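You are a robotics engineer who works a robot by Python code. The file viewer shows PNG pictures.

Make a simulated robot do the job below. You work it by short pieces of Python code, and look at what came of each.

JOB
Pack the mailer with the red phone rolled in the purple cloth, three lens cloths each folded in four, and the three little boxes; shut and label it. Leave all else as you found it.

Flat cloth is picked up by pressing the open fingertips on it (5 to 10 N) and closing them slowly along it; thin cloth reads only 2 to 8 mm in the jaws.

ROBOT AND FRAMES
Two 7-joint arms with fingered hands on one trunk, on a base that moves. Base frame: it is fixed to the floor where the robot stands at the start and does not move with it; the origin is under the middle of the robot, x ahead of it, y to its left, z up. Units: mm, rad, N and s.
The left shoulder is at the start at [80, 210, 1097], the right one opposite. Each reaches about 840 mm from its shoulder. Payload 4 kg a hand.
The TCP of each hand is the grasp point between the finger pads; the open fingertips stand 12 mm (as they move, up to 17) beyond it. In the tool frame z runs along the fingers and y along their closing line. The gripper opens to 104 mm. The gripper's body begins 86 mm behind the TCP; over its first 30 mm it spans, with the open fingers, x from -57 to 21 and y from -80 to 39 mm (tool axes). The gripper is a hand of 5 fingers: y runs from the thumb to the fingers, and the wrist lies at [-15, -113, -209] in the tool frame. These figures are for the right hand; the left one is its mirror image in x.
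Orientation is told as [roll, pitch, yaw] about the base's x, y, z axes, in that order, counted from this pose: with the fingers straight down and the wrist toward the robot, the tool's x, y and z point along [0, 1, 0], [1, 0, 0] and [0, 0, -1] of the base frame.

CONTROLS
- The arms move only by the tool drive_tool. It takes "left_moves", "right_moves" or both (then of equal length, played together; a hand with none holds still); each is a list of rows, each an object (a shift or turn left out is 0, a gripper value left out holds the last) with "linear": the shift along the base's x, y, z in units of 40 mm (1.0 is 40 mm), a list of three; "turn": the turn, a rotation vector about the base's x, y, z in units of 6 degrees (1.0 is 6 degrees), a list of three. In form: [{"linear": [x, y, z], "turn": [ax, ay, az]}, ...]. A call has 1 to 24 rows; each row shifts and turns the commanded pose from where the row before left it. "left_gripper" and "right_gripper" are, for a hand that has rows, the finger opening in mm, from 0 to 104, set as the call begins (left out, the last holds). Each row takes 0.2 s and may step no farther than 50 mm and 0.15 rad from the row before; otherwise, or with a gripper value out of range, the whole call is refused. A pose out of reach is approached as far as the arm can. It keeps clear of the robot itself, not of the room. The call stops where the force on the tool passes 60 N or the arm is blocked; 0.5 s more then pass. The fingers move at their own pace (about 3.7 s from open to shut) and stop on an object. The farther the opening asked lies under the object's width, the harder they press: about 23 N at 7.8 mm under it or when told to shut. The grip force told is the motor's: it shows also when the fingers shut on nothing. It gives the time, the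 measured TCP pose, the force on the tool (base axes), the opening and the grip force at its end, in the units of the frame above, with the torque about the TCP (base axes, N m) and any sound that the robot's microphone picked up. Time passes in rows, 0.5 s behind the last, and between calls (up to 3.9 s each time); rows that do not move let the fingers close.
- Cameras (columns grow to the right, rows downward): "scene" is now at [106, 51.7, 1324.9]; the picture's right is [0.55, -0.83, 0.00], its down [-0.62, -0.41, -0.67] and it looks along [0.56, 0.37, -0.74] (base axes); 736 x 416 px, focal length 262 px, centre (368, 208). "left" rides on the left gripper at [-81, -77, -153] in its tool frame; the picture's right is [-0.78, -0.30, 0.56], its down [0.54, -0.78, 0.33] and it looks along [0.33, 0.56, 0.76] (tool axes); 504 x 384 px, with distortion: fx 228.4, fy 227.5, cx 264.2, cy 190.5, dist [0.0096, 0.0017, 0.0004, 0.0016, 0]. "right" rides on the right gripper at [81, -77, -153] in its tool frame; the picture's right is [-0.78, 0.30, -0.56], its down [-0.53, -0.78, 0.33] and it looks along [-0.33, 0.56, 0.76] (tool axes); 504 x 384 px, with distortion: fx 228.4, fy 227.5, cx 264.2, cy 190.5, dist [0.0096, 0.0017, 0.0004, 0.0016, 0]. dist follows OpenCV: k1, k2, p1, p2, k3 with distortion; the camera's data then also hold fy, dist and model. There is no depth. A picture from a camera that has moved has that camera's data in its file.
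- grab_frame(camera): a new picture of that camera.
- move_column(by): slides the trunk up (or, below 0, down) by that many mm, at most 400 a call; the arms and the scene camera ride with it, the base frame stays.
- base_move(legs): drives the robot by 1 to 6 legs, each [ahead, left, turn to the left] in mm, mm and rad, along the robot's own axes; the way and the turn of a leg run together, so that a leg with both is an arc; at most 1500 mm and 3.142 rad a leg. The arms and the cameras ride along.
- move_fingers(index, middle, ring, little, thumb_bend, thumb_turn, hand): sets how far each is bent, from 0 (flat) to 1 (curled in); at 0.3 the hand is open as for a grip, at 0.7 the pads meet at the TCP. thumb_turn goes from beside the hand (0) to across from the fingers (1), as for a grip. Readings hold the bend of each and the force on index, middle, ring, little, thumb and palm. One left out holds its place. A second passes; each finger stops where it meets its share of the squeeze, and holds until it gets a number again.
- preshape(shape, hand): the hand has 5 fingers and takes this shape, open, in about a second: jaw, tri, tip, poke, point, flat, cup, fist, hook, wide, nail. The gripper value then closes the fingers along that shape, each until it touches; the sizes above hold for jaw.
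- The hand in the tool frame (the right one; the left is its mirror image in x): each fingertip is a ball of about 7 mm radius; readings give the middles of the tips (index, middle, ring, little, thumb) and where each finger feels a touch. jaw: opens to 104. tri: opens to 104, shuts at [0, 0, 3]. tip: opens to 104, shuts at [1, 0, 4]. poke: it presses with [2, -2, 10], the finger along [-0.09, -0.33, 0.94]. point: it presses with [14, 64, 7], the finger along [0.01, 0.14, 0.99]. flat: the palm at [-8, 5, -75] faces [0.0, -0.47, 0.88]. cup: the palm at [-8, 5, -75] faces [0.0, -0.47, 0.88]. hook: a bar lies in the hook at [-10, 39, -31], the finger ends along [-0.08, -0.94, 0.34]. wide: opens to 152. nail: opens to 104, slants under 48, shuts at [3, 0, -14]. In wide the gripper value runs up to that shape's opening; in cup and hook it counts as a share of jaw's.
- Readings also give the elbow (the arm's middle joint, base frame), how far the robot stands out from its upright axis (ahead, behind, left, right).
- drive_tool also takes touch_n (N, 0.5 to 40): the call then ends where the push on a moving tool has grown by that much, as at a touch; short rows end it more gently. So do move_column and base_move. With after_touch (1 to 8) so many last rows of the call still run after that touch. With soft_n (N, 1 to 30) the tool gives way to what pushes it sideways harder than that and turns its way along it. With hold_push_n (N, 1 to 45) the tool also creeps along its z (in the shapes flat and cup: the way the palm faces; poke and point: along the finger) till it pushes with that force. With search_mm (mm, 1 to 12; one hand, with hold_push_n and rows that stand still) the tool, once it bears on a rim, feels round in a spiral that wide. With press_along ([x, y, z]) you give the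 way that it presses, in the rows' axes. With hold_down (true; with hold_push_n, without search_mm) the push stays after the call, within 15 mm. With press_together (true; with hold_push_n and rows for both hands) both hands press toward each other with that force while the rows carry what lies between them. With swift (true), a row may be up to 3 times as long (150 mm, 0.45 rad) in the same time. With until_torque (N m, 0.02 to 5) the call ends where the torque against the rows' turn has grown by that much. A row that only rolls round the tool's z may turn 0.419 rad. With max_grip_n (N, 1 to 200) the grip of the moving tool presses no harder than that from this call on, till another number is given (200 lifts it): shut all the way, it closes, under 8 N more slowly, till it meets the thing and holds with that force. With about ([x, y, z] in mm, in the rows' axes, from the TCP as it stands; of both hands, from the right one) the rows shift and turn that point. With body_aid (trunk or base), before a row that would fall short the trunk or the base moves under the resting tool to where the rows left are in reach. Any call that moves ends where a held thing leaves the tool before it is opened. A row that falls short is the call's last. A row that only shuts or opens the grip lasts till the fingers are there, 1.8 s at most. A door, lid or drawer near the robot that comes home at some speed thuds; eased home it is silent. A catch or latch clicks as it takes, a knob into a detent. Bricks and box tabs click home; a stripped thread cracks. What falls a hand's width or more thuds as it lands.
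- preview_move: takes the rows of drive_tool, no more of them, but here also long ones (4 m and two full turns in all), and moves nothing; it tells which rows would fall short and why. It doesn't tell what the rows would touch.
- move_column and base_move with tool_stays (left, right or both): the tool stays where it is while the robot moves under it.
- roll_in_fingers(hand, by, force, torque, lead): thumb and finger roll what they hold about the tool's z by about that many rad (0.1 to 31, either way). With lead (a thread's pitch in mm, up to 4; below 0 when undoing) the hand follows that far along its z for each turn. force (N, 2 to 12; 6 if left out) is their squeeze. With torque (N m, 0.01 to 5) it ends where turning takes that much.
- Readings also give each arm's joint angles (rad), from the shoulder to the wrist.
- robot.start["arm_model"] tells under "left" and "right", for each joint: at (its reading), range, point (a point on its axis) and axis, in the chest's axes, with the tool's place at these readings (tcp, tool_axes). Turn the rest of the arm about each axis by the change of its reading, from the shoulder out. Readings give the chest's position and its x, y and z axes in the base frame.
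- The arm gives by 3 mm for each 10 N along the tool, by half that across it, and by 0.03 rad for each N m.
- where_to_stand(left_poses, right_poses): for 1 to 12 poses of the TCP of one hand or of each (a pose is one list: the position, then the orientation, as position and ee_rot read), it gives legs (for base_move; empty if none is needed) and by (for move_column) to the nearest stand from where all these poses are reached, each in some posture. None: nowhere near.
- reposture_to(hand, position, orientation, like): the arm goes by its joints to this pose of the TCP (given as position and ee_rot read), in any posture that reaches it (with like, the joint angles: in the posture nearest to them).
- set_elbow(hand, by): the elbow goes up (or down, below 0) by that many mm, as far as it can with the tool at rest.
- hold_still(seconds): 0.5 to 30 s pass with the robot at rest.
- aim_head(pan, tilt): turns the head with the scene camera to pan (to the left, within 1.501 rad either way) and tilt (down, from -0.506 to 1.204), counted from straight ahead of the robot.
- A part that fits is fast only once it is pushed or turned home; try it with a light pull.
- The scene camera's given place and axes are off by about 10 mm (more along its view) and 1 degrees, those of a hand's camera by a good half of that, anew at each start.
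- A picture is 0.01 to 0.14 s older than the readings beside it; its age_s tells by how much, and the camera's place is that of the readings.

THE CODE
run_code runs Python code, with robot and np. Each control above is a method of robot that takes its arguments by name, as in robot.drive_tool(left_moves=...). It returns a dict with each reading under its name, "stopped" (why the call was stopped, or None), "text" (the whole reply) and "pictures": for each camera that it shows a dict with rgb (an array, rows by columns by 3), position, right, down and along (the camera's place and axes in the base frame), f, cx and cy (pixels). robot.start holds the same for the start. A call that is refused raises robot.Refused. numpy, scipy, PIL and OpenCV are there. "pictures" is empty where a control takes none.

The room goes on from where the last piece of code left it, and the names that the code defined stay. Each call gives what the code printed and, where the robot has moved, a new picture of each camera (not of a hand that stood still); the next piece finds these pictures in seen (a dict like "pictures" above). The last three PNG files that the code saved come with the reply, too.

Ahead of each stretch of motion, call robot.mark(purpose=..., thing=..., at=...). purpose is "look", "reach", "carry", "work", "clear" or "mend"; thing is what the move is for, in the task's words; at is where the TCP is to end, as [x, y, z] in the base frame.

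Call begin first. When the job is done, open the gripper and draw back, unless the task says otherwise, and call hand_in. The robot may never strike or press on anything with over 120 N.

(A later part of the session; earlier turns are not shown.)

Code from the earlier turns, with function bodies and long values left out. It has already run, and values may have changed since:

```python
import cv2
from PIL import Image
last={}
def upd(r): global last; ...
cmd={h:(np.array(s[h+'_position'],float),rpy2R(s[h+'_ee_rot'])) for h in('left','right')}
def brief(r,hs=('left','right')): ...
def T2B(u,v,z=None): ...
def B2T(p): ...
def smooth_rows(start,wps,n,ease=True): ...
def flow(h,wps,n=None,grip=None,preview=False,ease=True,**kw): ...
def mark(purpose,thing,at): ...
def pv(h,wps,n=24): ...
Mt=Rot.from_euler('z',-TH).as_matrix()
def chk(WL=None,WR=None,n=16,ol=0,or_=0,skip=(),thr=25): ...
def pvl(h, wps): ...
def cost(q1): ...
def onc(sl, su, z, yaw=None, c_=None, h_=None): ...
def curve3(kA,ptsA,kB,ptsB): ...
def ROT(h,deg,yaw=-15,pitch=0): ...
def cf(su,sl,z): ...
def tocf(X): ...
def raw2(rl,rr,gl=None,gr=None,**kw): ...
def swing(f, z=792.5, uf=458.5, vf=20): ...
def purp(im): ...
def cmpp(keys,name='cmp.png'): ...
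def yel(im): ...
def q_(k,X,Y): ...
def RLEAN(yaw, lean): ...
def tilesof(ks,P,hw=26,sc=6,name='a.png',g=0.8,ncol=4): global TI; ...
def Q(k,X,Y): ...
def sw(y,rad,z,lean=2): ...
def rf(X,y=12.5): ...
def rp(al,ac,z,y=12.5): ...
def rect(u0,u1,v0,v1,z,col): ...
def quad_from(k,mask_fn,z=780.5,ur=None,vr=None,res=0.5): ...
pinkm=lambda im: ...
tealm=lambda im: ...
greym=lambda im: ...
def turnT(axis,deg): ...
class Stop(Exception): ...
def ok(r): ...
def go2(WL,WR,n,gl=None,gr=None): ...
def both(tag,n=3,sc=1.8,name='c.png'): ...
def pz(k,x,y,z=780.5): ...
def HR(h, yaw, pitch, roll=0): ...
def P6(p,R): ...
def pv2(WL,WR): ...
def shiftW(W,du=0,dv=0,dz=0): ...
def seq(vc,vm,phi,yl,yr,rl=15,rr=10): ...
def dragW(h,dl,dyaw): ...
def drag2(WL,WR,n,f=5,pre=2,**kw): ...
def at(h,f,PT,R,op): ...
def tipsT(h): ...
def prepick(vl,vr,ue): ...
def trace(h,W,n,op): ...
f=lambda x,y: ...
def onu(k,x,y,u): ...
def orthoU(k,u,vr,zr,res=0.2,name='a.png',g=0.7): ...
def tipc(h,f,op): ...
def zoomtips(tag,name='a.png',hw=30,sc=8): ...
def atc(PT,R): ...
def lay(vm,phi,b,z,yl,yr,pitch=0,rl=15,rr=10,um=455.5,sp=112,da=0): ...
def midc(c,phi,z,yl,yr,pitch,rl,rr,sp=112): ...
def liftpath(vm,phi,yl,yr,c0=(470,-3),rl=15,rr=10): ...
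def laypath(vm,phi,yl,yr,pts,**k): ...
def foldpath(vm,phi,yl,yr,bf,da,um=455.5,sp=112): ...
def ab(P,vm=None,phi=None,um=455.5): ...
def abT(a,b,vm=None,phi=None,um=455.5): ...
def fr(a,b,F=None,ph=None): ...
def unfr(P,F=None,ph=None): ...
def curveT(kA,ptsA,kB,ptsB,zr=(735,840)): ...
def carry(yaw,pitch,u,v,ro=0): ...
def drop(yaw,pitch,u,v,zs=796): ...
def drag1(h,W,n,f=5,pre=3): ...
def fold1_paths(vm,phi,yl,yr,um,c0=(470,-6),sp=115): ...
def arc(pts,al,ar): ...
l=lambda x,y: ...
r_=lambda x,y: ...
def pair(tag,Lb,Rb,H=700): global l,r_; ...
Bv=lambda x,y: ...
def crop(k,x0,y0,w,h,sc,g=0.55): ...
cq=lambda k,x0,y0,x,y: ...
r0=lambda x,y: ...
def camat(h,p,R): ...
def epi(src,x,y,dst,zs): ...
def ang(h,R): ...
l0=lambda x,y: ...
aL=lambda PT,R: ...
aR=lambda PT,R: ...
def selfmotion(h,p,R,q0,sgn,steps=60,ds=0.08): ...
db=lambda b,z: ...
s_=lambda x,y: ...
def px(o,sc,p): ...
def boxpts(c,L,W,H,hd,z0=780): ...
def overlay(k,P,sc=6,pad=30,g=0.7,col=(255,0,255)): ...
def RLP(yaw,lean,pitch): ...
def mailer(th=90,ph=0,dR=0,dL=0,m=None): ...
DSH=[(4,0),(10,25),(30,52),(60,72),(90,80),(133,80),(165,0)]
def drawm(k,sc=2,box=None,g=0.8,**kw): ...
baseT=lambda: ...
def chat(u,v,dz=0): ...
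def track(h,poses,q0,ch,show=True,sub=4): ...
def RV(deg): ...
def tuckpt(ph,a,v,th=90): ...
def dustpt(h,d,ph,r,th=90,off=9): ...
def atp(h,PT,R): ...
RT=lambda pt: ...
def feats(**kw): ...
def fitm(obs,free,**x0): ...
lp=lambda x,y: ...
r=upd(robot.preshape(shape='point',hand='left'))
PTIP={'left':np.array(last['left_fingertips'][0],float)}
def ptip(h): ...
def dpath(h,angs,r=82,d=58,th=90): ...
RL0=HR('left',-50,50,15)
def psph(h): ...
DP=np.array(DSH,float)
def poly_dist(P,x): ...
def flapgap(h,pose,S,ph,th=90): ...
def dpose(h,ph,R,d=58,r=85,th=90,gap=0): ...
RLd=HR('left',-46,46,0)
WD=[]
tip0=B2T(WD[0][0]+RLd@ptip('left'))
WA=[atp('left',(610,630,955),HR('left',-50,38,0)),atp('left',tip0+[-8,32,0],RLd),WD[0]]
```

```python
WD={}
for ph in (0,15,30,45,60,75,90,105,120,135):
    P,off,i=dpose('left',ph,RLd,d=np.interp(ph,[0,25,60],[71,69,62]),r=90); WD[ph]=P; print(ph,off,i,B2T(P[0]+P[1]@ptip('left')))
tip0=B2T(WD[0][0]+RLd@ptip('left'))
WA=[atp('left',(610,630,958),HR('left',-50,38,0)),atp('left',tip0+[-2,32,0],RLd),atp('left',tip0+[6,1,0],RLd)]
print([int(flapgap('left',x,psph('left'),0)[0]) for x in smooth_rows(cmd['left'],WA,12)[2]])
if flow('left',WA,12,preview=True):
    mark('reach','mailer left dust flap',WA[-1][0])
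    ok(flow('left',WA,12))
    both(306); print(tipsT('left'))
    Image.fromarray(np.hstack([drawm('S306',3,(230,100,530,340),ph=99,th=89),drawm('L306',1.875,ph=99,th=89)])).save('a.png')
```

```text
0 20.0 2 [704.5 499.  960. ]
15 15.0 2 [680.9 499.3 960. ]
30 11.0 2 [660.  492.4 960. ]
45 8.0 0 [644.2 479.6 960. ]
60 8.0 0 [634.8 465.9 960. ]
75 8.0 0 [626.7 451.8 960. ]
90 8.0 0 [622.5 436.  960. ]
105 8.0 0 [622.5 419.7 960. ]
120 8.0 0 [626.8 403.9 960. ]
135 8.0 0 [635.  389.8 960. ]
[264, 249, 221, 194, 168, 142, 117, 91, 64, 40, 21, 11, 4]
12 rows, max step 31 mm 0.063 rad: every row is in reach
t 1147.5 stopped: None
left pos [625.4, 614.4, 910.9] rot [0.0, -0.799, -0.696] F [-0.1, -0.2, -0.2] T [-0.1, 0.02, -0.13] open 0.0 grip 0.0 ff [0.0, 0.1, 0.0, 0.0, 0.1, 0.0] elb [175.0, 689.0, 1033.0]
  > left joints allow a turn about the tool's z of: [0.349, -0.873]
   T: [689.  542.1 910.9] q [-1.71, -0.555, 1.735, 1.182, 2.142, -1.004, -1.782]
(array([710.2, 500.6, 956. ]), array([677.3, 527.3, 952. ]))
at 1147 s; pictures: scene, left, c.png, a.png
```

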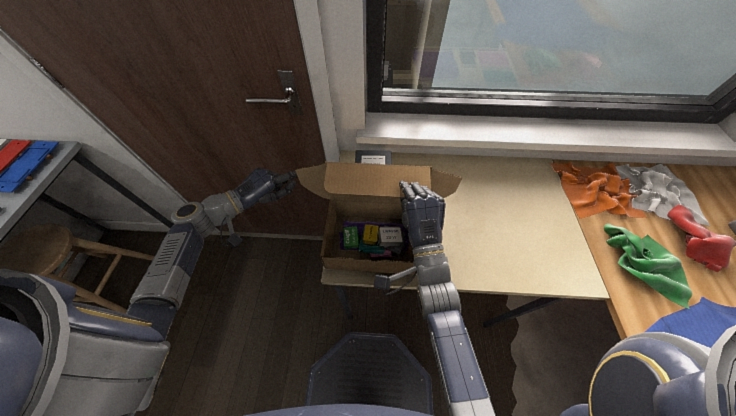

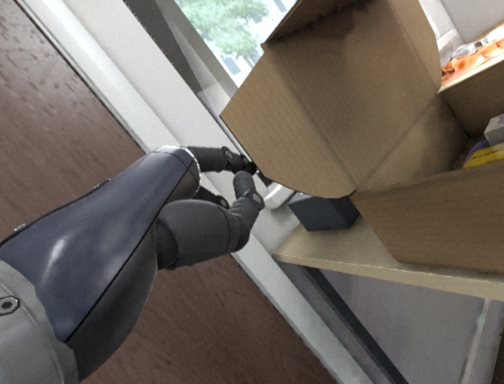

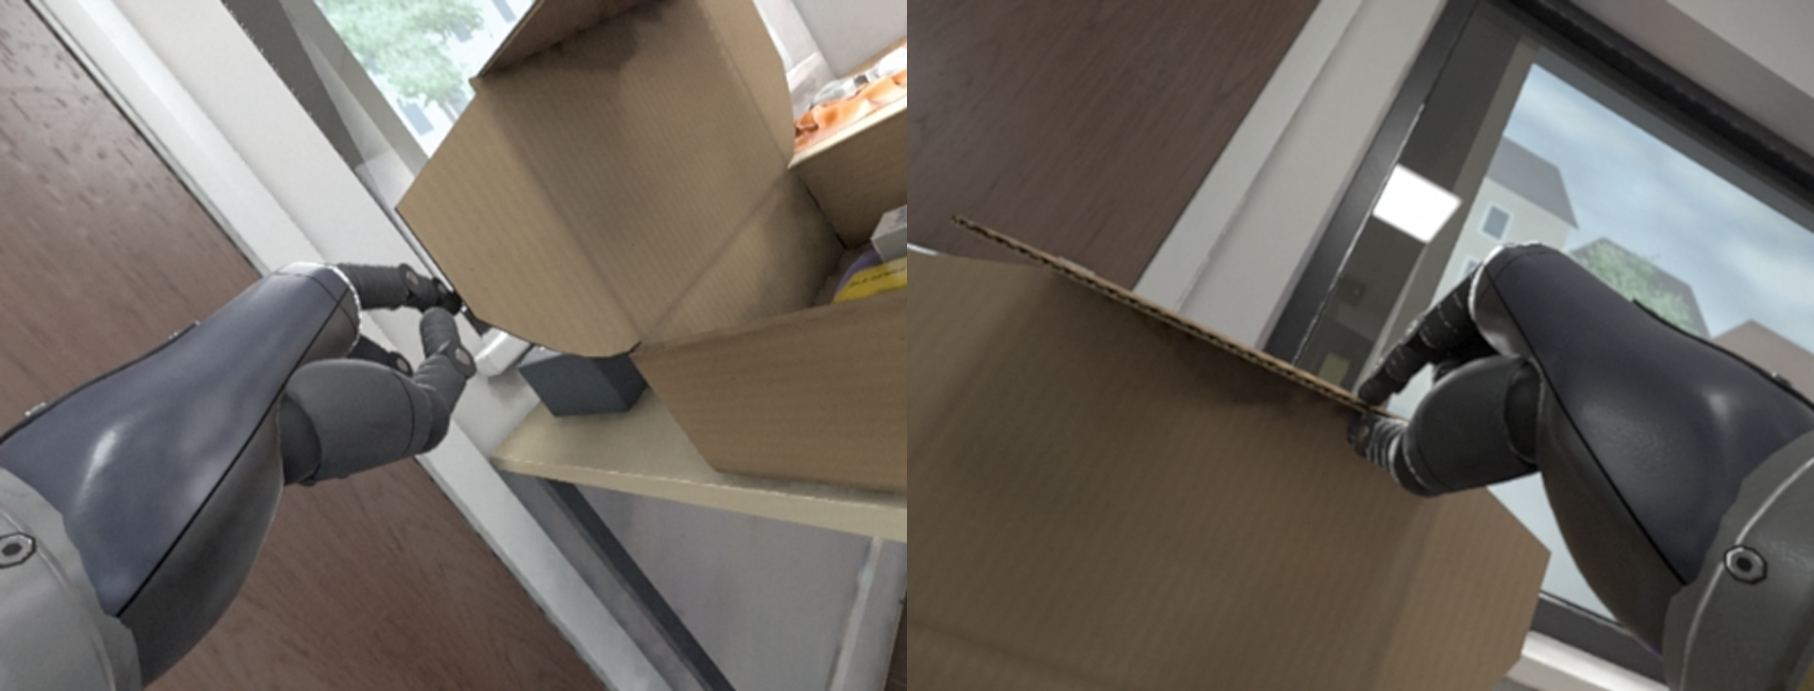

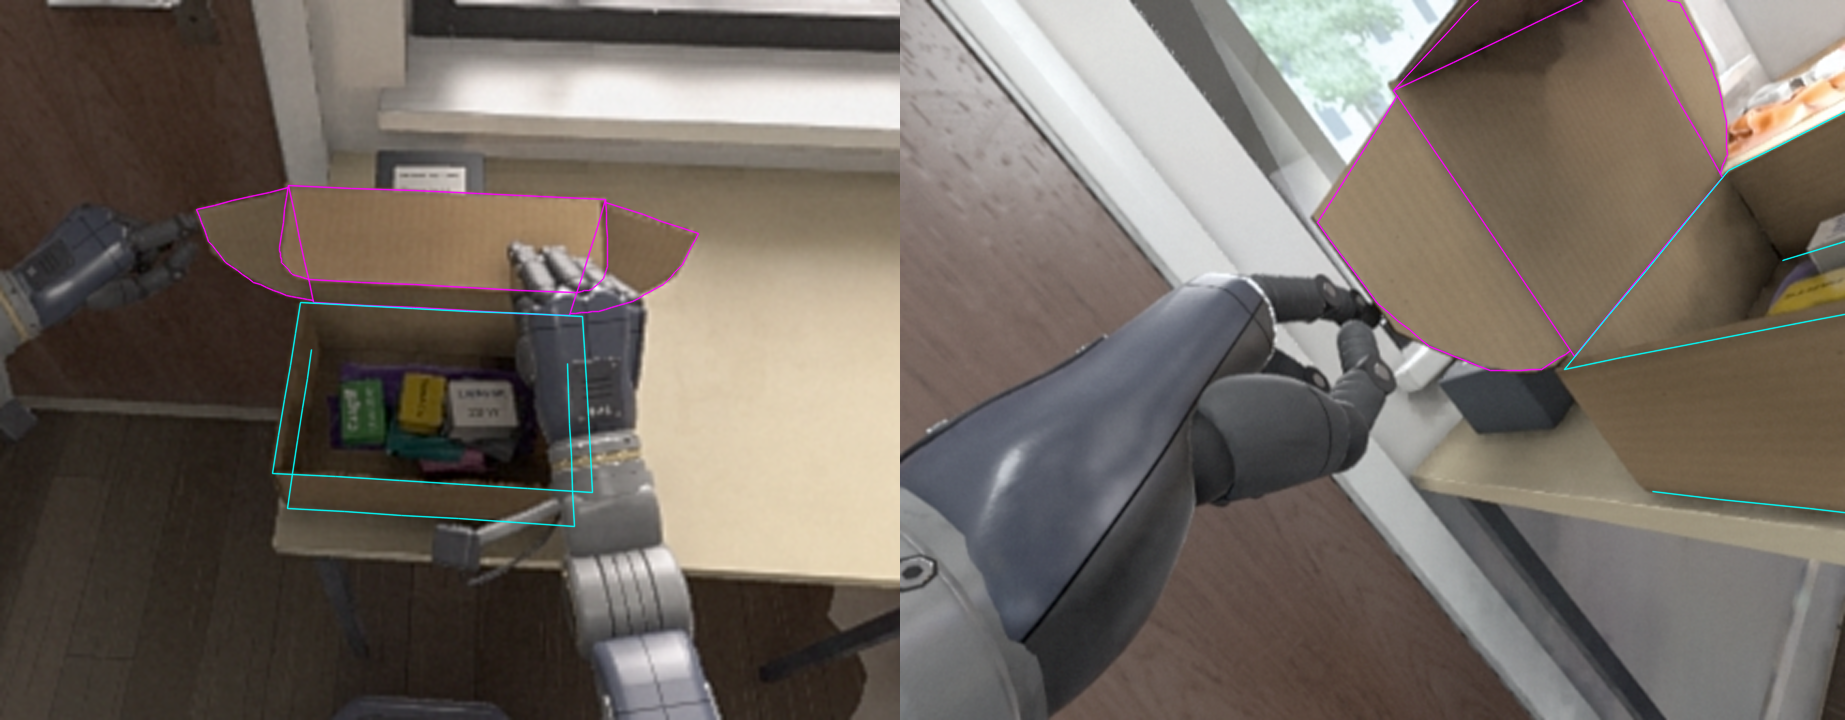

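```python
ft=np.array(last['left_fingertips']); print(ft.tolist())
PTIP['left']=ft[0].copy(); PTIP['right']=ft[0]*[-1,1,1]; PTH=ft[4].copy()
def psph(h):
    S=[]
    for s in np.linspace(0,1,8): S.append([*(PTIP['left']*(1-s)+np.array([-10,48,-72])*s),7.3+4*s])
    for s in np.linspace(0,1,3): S.append([*(PTH*(1-s)+np.array([-20,8,-35])*s),8.5+1.5*s])
    for s in np.linspace(0.25,1,4): S.append([*(np.array([-20,8,-35])*(1-s)+np.array([-8,-30,-80])*s),10+10*s])
    S+=[[9,40,-25,10],[26,38,-30,10],[42,32,-38,10],[9,8,-30,9],[26,5,-35,9],[40,5,-42,9]]
    S=np.array(S)
    if h=='right': S[:,0]*=-1
    return S
WD={}
for ph in (0,15,30,45,60,75,90,105,120,135):
    P,off,i=dpose('left',ph,RLd,d=np.interp(ph,[0,25,60],[68,66,62]),r=89); WD[ph]=P; print(ph,off,i,B2T(P[0]+P[1]@ptip('left')))
mark('work','mailer left dust flap',WD[120][0])
r=flow('left',[WD[0],WD[15],WD[30]],6); brief(r,('right',)); print(tipsT('left'),last['left_touch'])
both(307)
Image.fromarray(np.hstack([drawm('S307',3,(230,100,530,340),ph=99,th=89,dL=30),drawm('L307',1.875,ph=99,th=89,dL=30)])).save('a.png')
```

```text
[[-13.4, 63.4, 0.5], [10.2, -7.7, -58.1], [25.1, -10.1, -62.1], [37.2, -9.0, -66.8], [-18.7, 31.2, -26.8]]
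0 24.0 3 [708.5 496.  959. ]
15 17.0 2 [683.6 496.9 959. ]
30 12.0 2 [662.2 490.7 959. ]
45 8.0 0 [645.1 478.7 959. ]
60 8.0 0 [634.8 465.9 959. ]
75 8.0 0 [626.7 451.8 959. ]
90 8.0 0 [622.5 436.  959. ]
105 8.0 0 [622.5 419.7 959. ]
120 8.0 0 [626.8 403.9 959. ]
135 8.0 0 [635.  389.8 959. ]
t 1149.2 stopped: None
left pos [578.8, 599.0, 913.7] rot [-0.007, -0.799, -0.686] F [3.0, 1.3, -0.4] T [-0.04, 0.25, -0.16] open 96.0 grip 0.0 ff [2.2, 0.0, 0.0, 0.0, 0.1, 0.0] elb [131.0, 656.0, 1022.0]
  > left joints allow a turn about the tool's z of: [0.873, -0.873]
   T: [641.  531.9 913.7] q [-1.375, -0.463, 1.538, 1.361, 2.012, -1.051, -1.728]
t 1149.2 stopped: None
right pos [591.0, 314.9, 1031.9] rot [0.279, -1.255, 0.093] F [-1.7, -2.1, 9.7] T [-0.44, -0.12, 0.38] open 2.1 grip 7.7 ff [14.6, 0.0, 0.0, 0.1, 6.9, 0.0] elb [88.0, 149.0, 1031.0]
  > left joints allow a turn about the tool's z of: [0.873, -0.873]
(array([662.4, 491.3, 959.1]), array([629.5, 517.2, 954.8])) [[-19.3, 58.5, -19.5], None, None, None, None]
at 1149 s; pictures: scene, left, c.png, a.png
```

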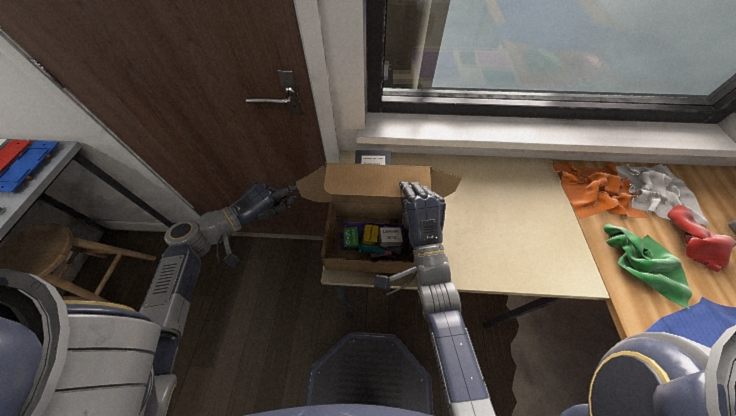

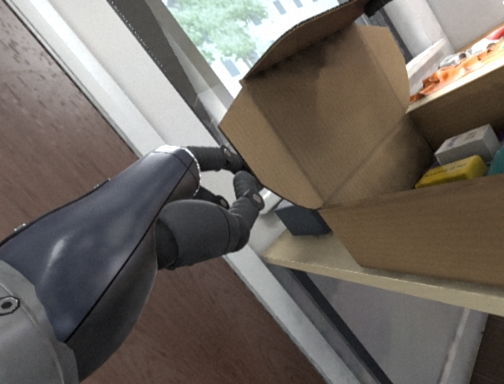

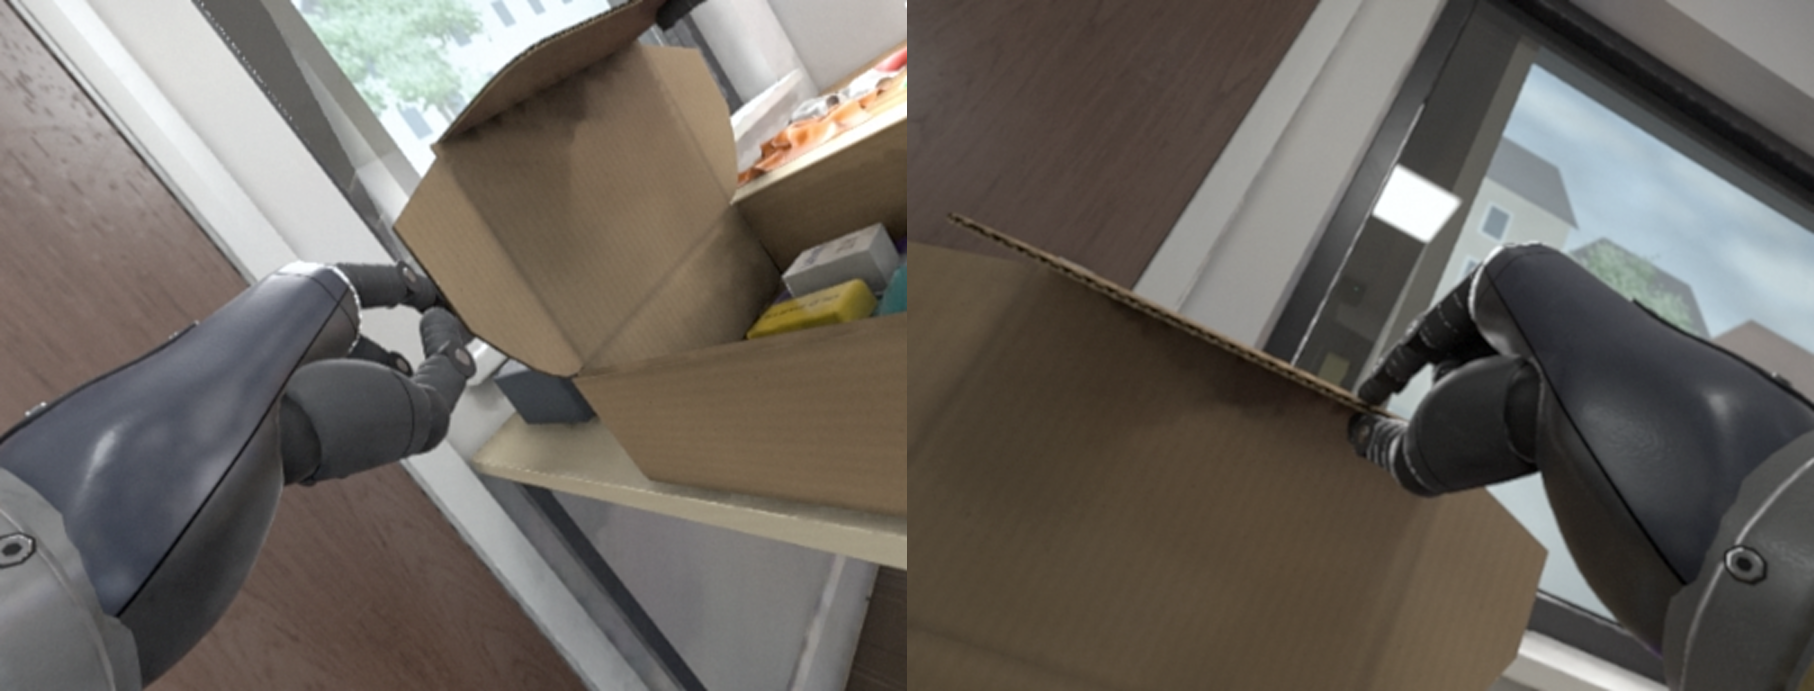

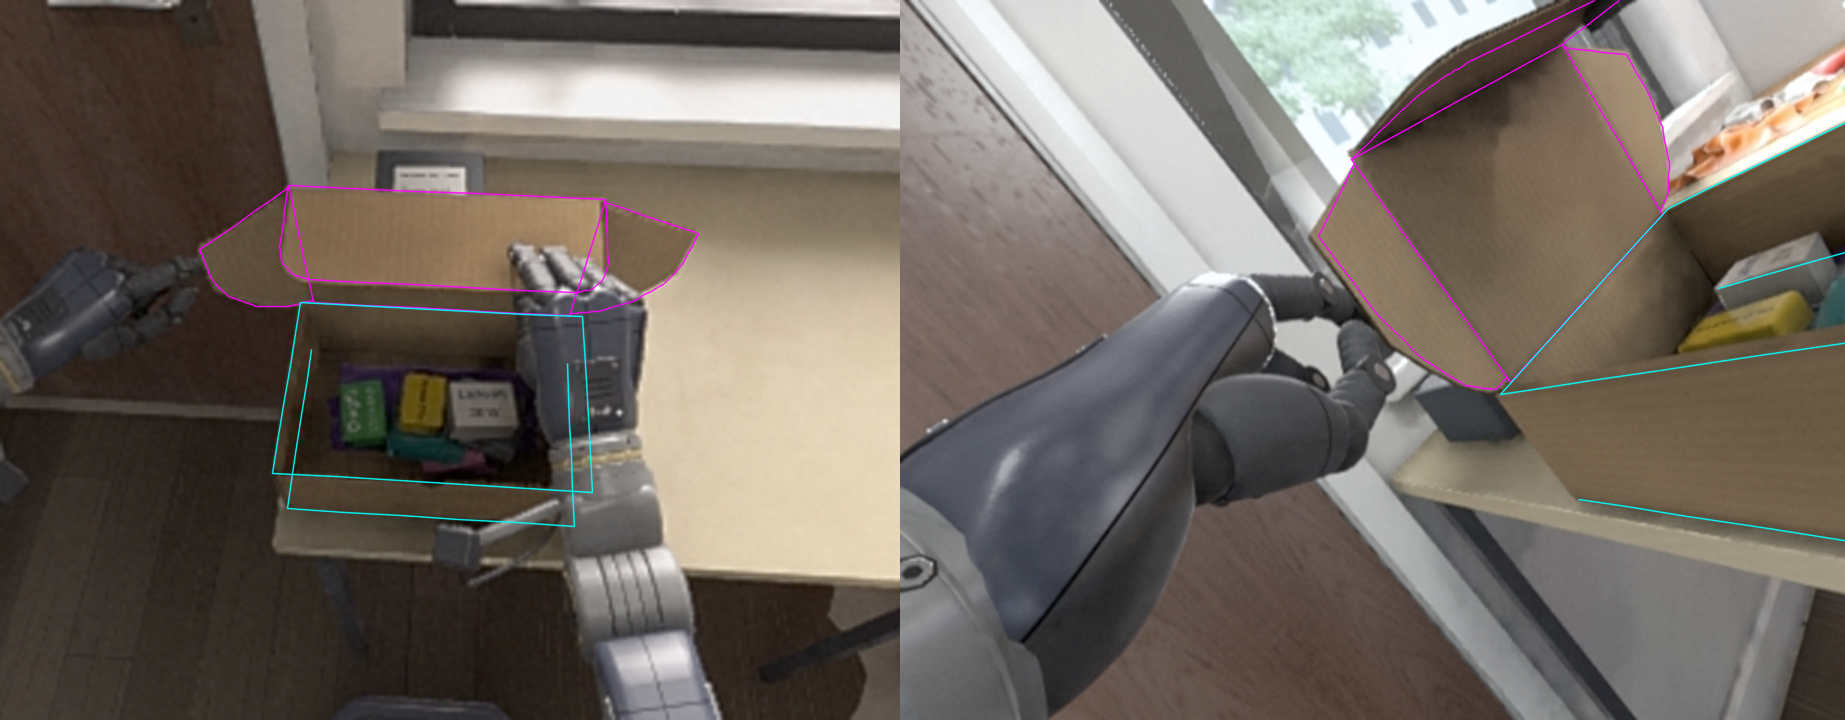

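```python
r=flow('left',[WD[a] for a in (45,60,75,90,105,120)],9); brief(r,('right',)); print(tipsT('left'),last['left_touch'])
both(308)
Image.fromarray(np.hstack([drawm('S308',3,(230,100,530,340),ph=99,th=89,dL=120),drawm('L308',1.875,ph=99,th=89,dL=120)])).save('a.png')
```

```text
t 1151.5 stopped: None
left pos [552.1, 507.9, 914.6] rot [-0.004, -0.803, -0.693] F [-1.0, 1.2, 0.8] T [-0.12, -0.19, -0.03] open 0.0 grip 0.1 ff [1.3, 0.1, 0.0, 0.0, 0.0, 0.0] elb [92.0, 617.0, 1018.0]
  > left joints allow a turn about the tool's z of: [1.222, -1.92]
   T: [604.5 444.2 914.6] q [-0.939, -0.405, 0.983, 1.597, 1.916, -0.873, -1.721]
t 1151.5 stopped: None
right pos [590.8, 314.6, 1031.9] rot [0.279, -1.255, 0.094] F [-0.6, -1.5, 9.5] T [-0.45, -0.12, 0.39] open 2.1 grip 8.3 ff [14.3, 0.0, 0.0, 0.1, 6.7, 0.0] elb [88.0, 148.0, 1031.0]
  > left joints allow a turn about the tool's z of: [1.222, -1.92]
(array([623.8, 401.6, 961.2]), array([592.7, 429.7, 955.7])) [[-20.1, 69.6, 4.0], None, None, None, None]
at 1151 s; pictures: scene, left, c.png, a.png
```

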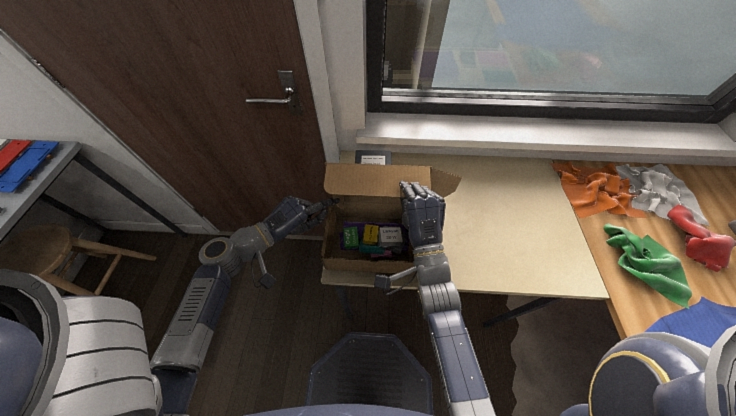

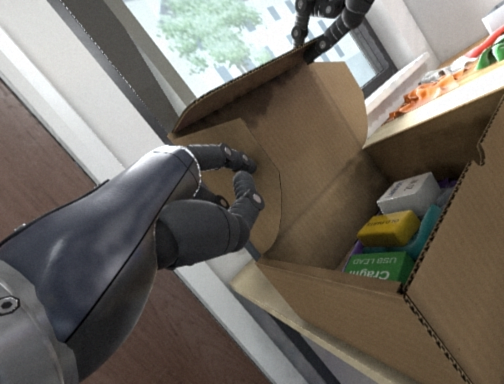

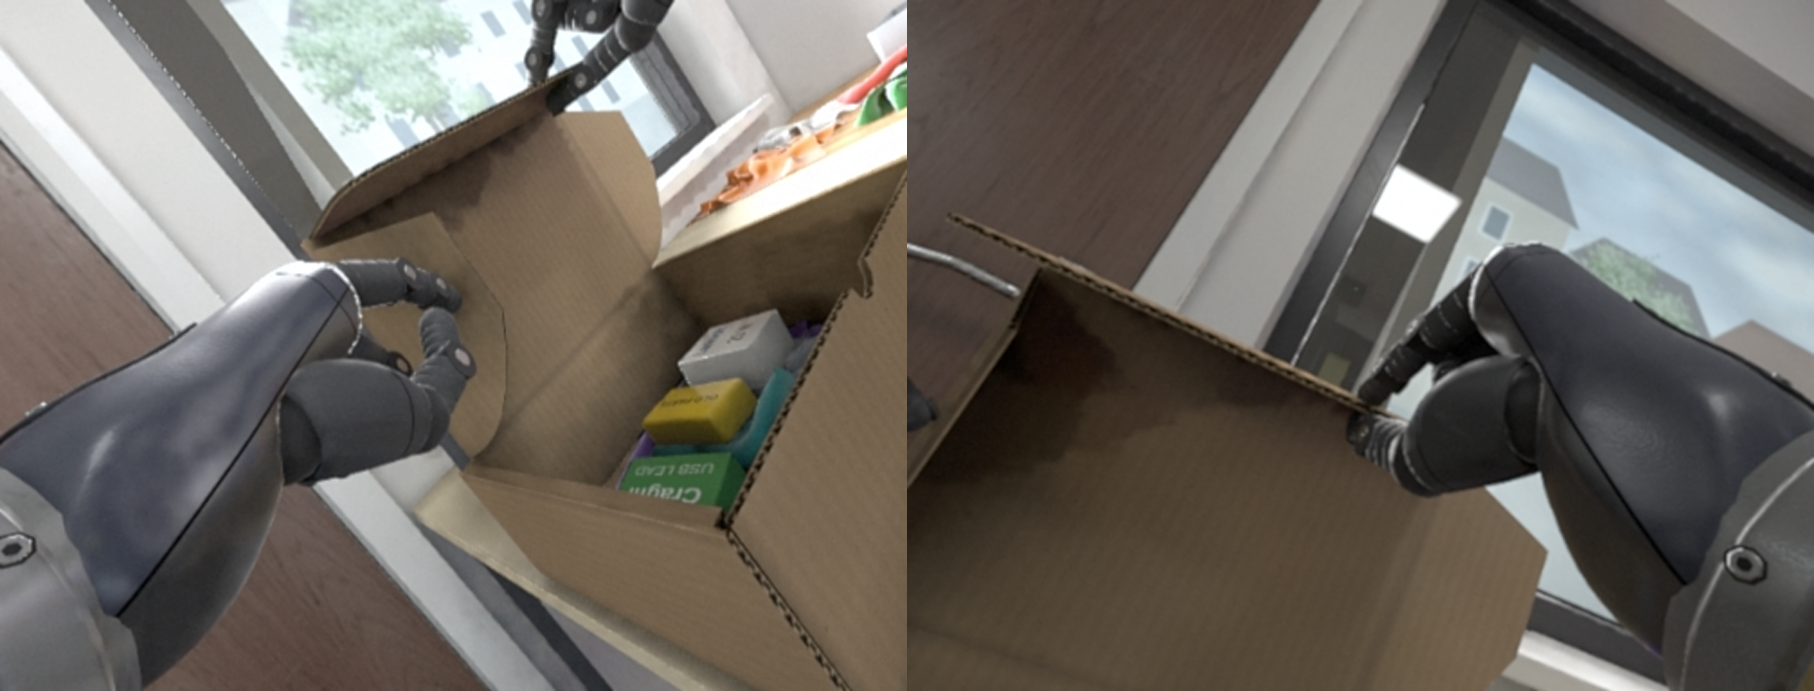

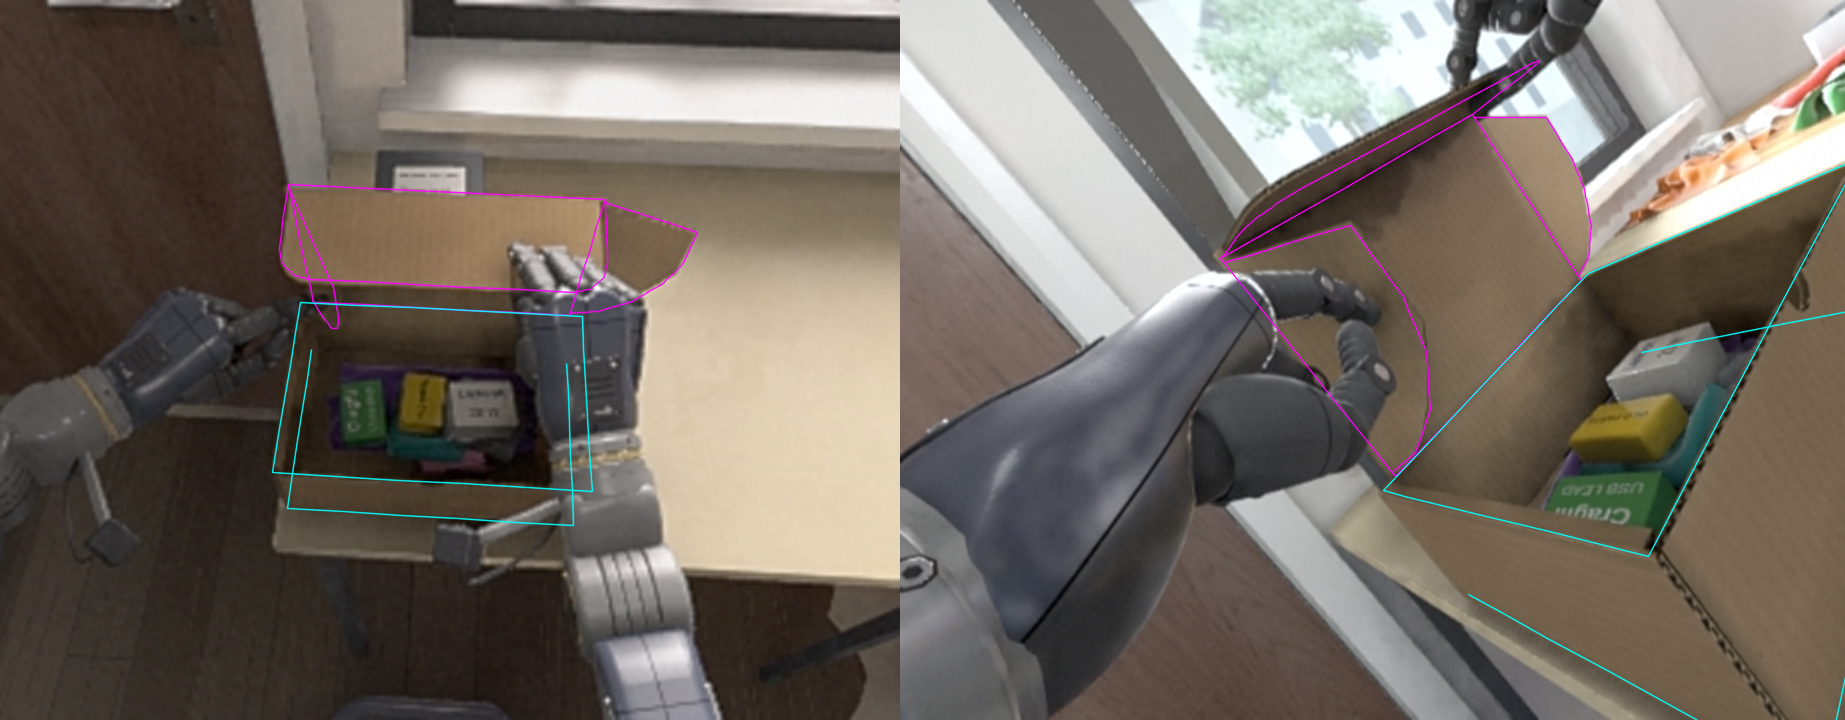

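```python
mark('clear','mailer left dust flap',T2B(600,500,930))
r=flow('left',[atp('left',(621,425,961),RLd),atp('left',(612,462,972),RLd)],5); print(tipsT('left'),last['left_touch'])
both(309)
Image.fromarray(np.hstack([drawm('S309',3,(230,100,530,340),ph=97,th=89,dL=95),drawm('L309',1.875,ph=97,th=89,dL=95)])).save('a.png')
```

```text
t 1153.5 stopped: None
left pos [532.7, 564.8, 927.3] rot [-0.002, -0.801, -0.691] F [1.6, -0.6, 0.9] T [-0.03, -0.12, -0.2] open 96.0 grip 0.0 ff [0.4, 0.1, 0.0, 0.1, 0.1, 0.0] elb [82.0, 630.0, 1027.0]
  > left joints allow a turn about the tool's z of: [1.745, -0.873]
   T: [591.5 502.9 927.3] q [-0.962, -0.475, 1.155, 1.581, 1.969, -1.025, -1.7]
(array([611.2, 462.1, 971.2]), array([579.8, 488.2, 968.4])) [[-19.3, 67.8, 5.5], None, None, None, None]
at 1154 s; pictures: scene, left, c.png, a.png
```

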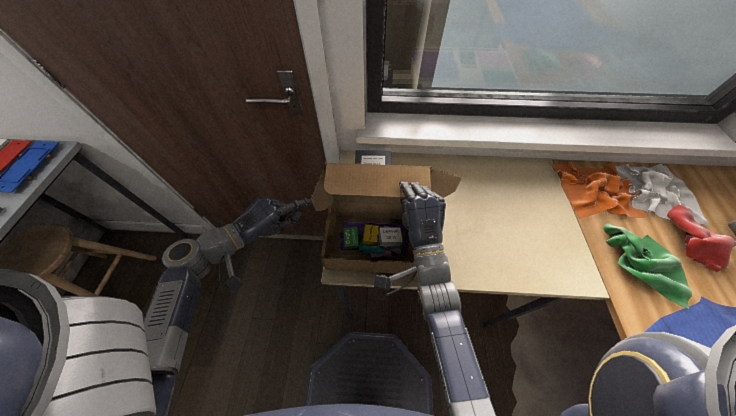

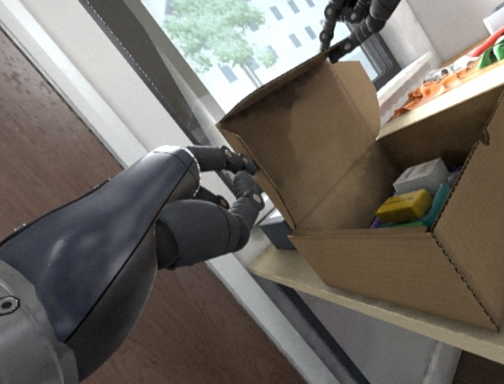

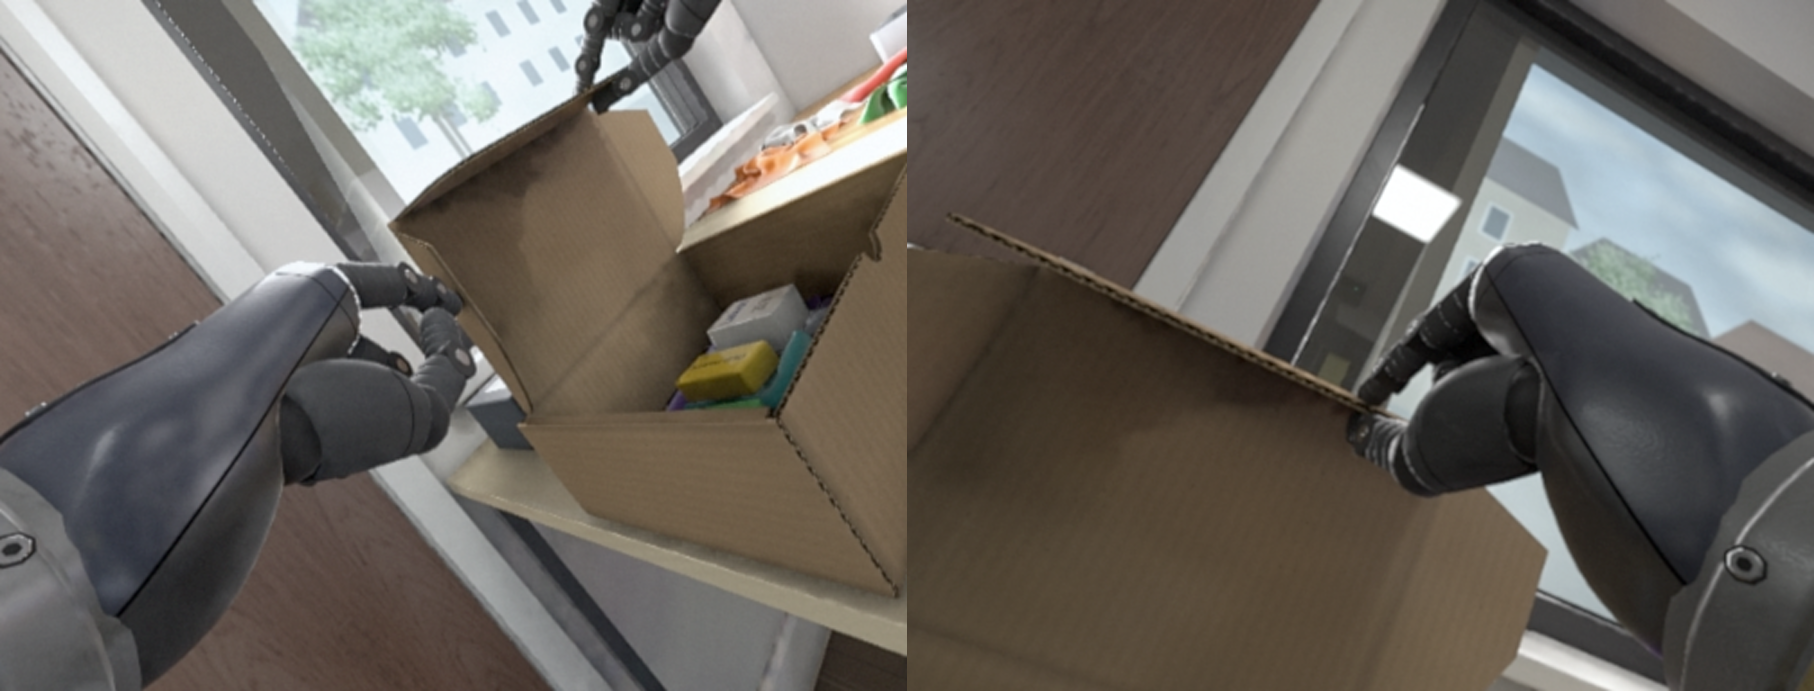

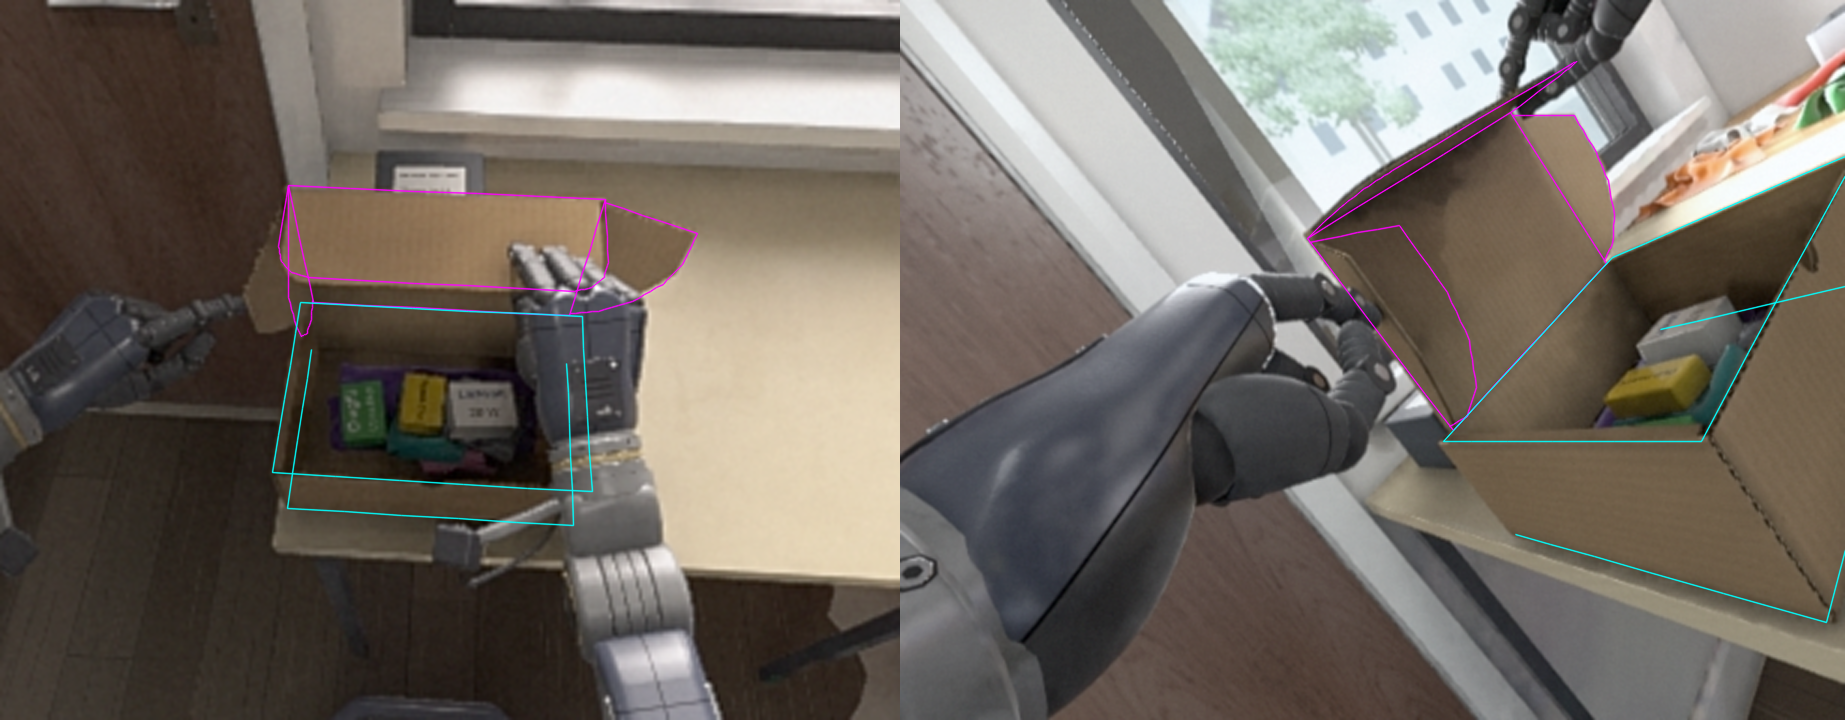

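```python
mark('reach','mailer lid and left dust flap',T2B(643,410,1010))
r=upd(robot.move_fingers(hand='left',thumb_bend=0.48,thumb_turn=1.0)); brief(r,('left',)); print(last['left_fingertips'],last['left_bend'],tipsT('left'))
both(310)
```

```text
t 1154.8 stopped: None
left pos [532.7, 564.6, 927.3] rot [-0.002, -0.799, -0.693] F [1.7, -0.6, 0.9] T [-0.04, -0.13, -0.21] open 49.5 grip 0.3 ff [0.4, 0.0, 0.0, 0.0, 0.0, 0.0] elb [82.0, 630.0, 1027.0]
[[-14.2, 61.5, 0.4], [10.2, -7.7, -58.1], [25.1, -10.1, -62.1], [37.2, -9.0, -66.8], [-6.5, -2.1, -0.6]] [0.29, 1.0, 1.0, 1.0, 0.75, 0.95] (array([611.2, 461.8, 971.1]), array([585.4, 499.6, 926.2]))
at 1155 s; pictures: scene, left, c.png
```

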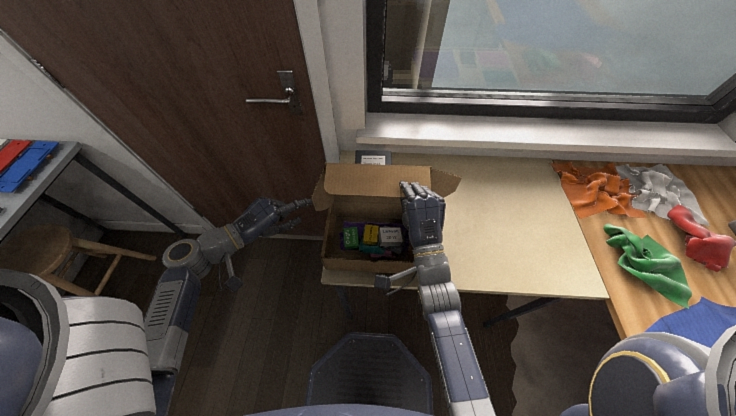

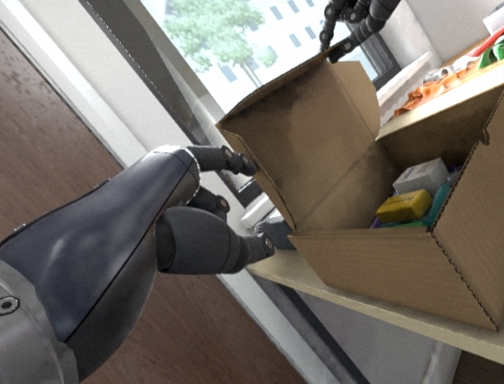

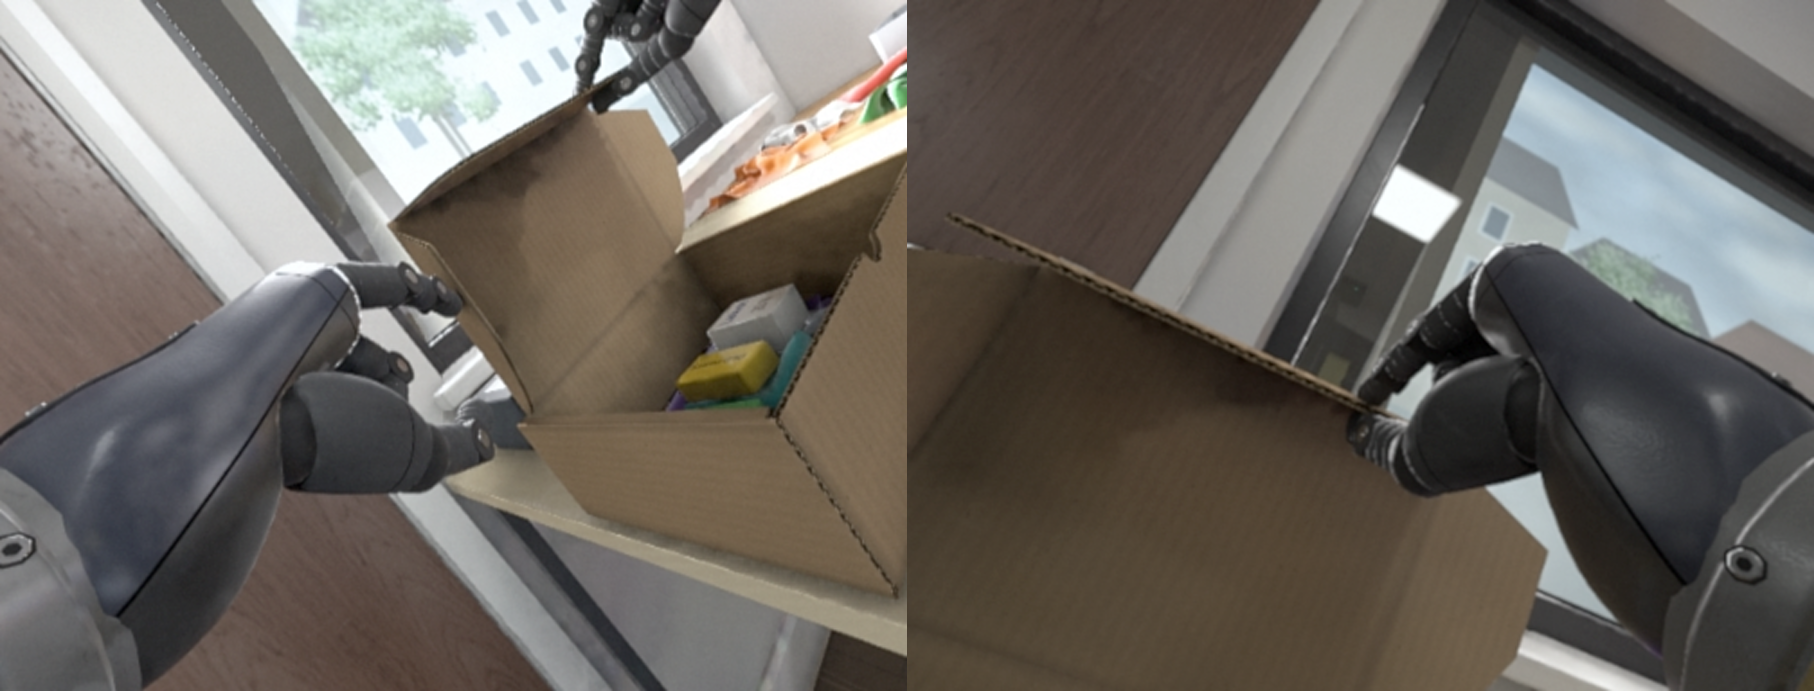

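```python
r=upd(robot.hold_still(seconds=0.8)); print(last['left_fingertips'],last['left_bend'],tipsT('left')); print(last['right_fingertips'],last['right_bend'],last['right_finger forces'],last['right_touch'])
```

```text
[[-14.2, 61.5, 0.4], [10.2, -7.7, -58.1], [25.1, -10.1, -62.1], [37.2, -9.0, -66.8], [-2.8, -19.6, 1.9]] [0.29, 1.0, 1.0, 1.0, 0.49, 1.0] (array([611.1, 461.9, 971.2]), array([580.9, 509.6, 911.9]))
[[1.3, 6.7, 5.0], [-8.7, -2.3, -59.3], [-25.3, -5.2, -64.7], [-36.2, -6.2, -71.6], [1.6, -10.3, 2.5]] [0.68, 1.0, 1.0, 1.0, 0.67, 1.0] [14.4, 0.0, 0.0, 0.0, 7.0, 0.0] [[1.6, 2.5, 6.1], None, None, None, [2.7, -11.9, -19.0]]
at 1156 s; pictures: scene, left
```

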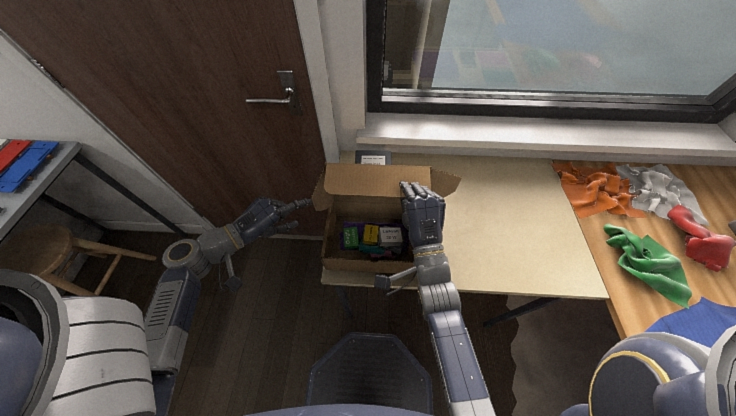

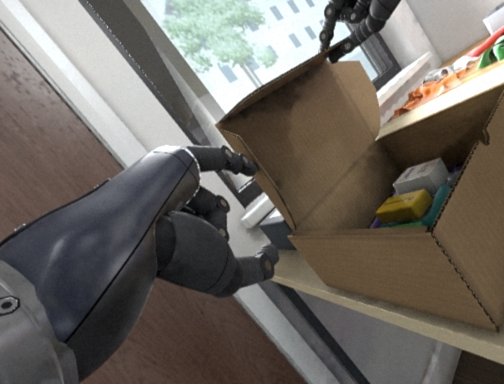

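```python
LI=np.array(last['left_fingertips'][0]); LT=np.array(last['left_fingertips'][4]); PTIP['left']=LI.copy()
def lsph():
    S=[]
    for a,b,r0,r1,n in ((LI,(-12,62,-22),7.3,8.5,3),((-12,62,-22),(-10,48,-70),9,12,4),(LT,(-2,-32,-20),8.5,10,3),((-2,-32,-20),(-3,-38,-68),11,22,4)):
        for s in np.linspace(0,1,n): S.append([*(np.array(a,float)*(1-s)+np.array(b,float)*s),r0+(r1-r0)*s])
    S+=[[9,38,-27,10],[26,36,-31,10],[42,30,-39,9],[9,22,-30,9],[9,6,-36,9],[26,4,-40,9],[40,3,-46,8]]
    return np.array(S)
TP=np.array([(0,186),(54,186),(72,193),(79,211),(79,402),(72,420),(54,427),(0,427)],float)
def tuckgap(pose,S,ph,th=90):
    p,R=pose; X=(p+S[:,:3]@R.T)@Mt.T; o=tuckpt(ph,0,0,th); e=tuckpt(ph,1,0,th)-o; n=np.cross([0,1,0],e); n=n if n@(tuckpt(ph-1,1,0,th)-o-e)>0 else -n
    g=[]
    for x,r in zip(X,S[:,3]):
        y=x-o; dd=poly_dist(TP,np.array([y@e,y[1]])); nn=y@n; g.append((nn if dd==0 else np.hypot(nn,dd))-r-1.5)
    return np.round(g).astype(int)
for yw,pt in ((-50,38),(-45,35),(-55,40)):
    R=HR('left',yw,pt,0); d=Mt@R@(LT-LI); tip=np.array([673.5,432.5-d[1],1046.5]); P=atp('left',tip,R)
    print(yw,pt,'index',tip.round(),'thumb',(tip+d).round(),'\n  tuck',tuckgap(P,lsph(),97,89).tolist(),'dust',flapgap('left',P,lsph(),95,89))
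```

```text
-50 38 index [ 674.  377. 1046.] thumb [642. 432. 995.] 
  tuck [1, 10, 18, 18, 28, 37, 47, 27, 23, 23, 22, 20, 24, 32, 6, 7, 21, 1, 7, 20, 34] dust (np.float64(-1.9822862698711479), 7)
-45 35 index [ 674.  378. 1046.] thumb [635. 432. 999.] 
  tuck [1, 10, 19, 19, 29, 40, 50, 23, 19, 20, 19, 18, 24, 32, 8, 10, 23, 4, 8, 21, 36] dust (np.float64(-1.4163223636870566), 7)
-55 40 index [ 674.  376. 1046.] thumb [648. 432. 993.] 
  tuck [1, 9, 18, 17, 26, 36, 45, 30, 27, 27, 26, 23, 25, 32, 4, 5, 19, -1, 6, 19, 32] dust (np.float64(-2.5026973601066667), 7)
at 1156 s; pictures: none, as the robot has not moved
```

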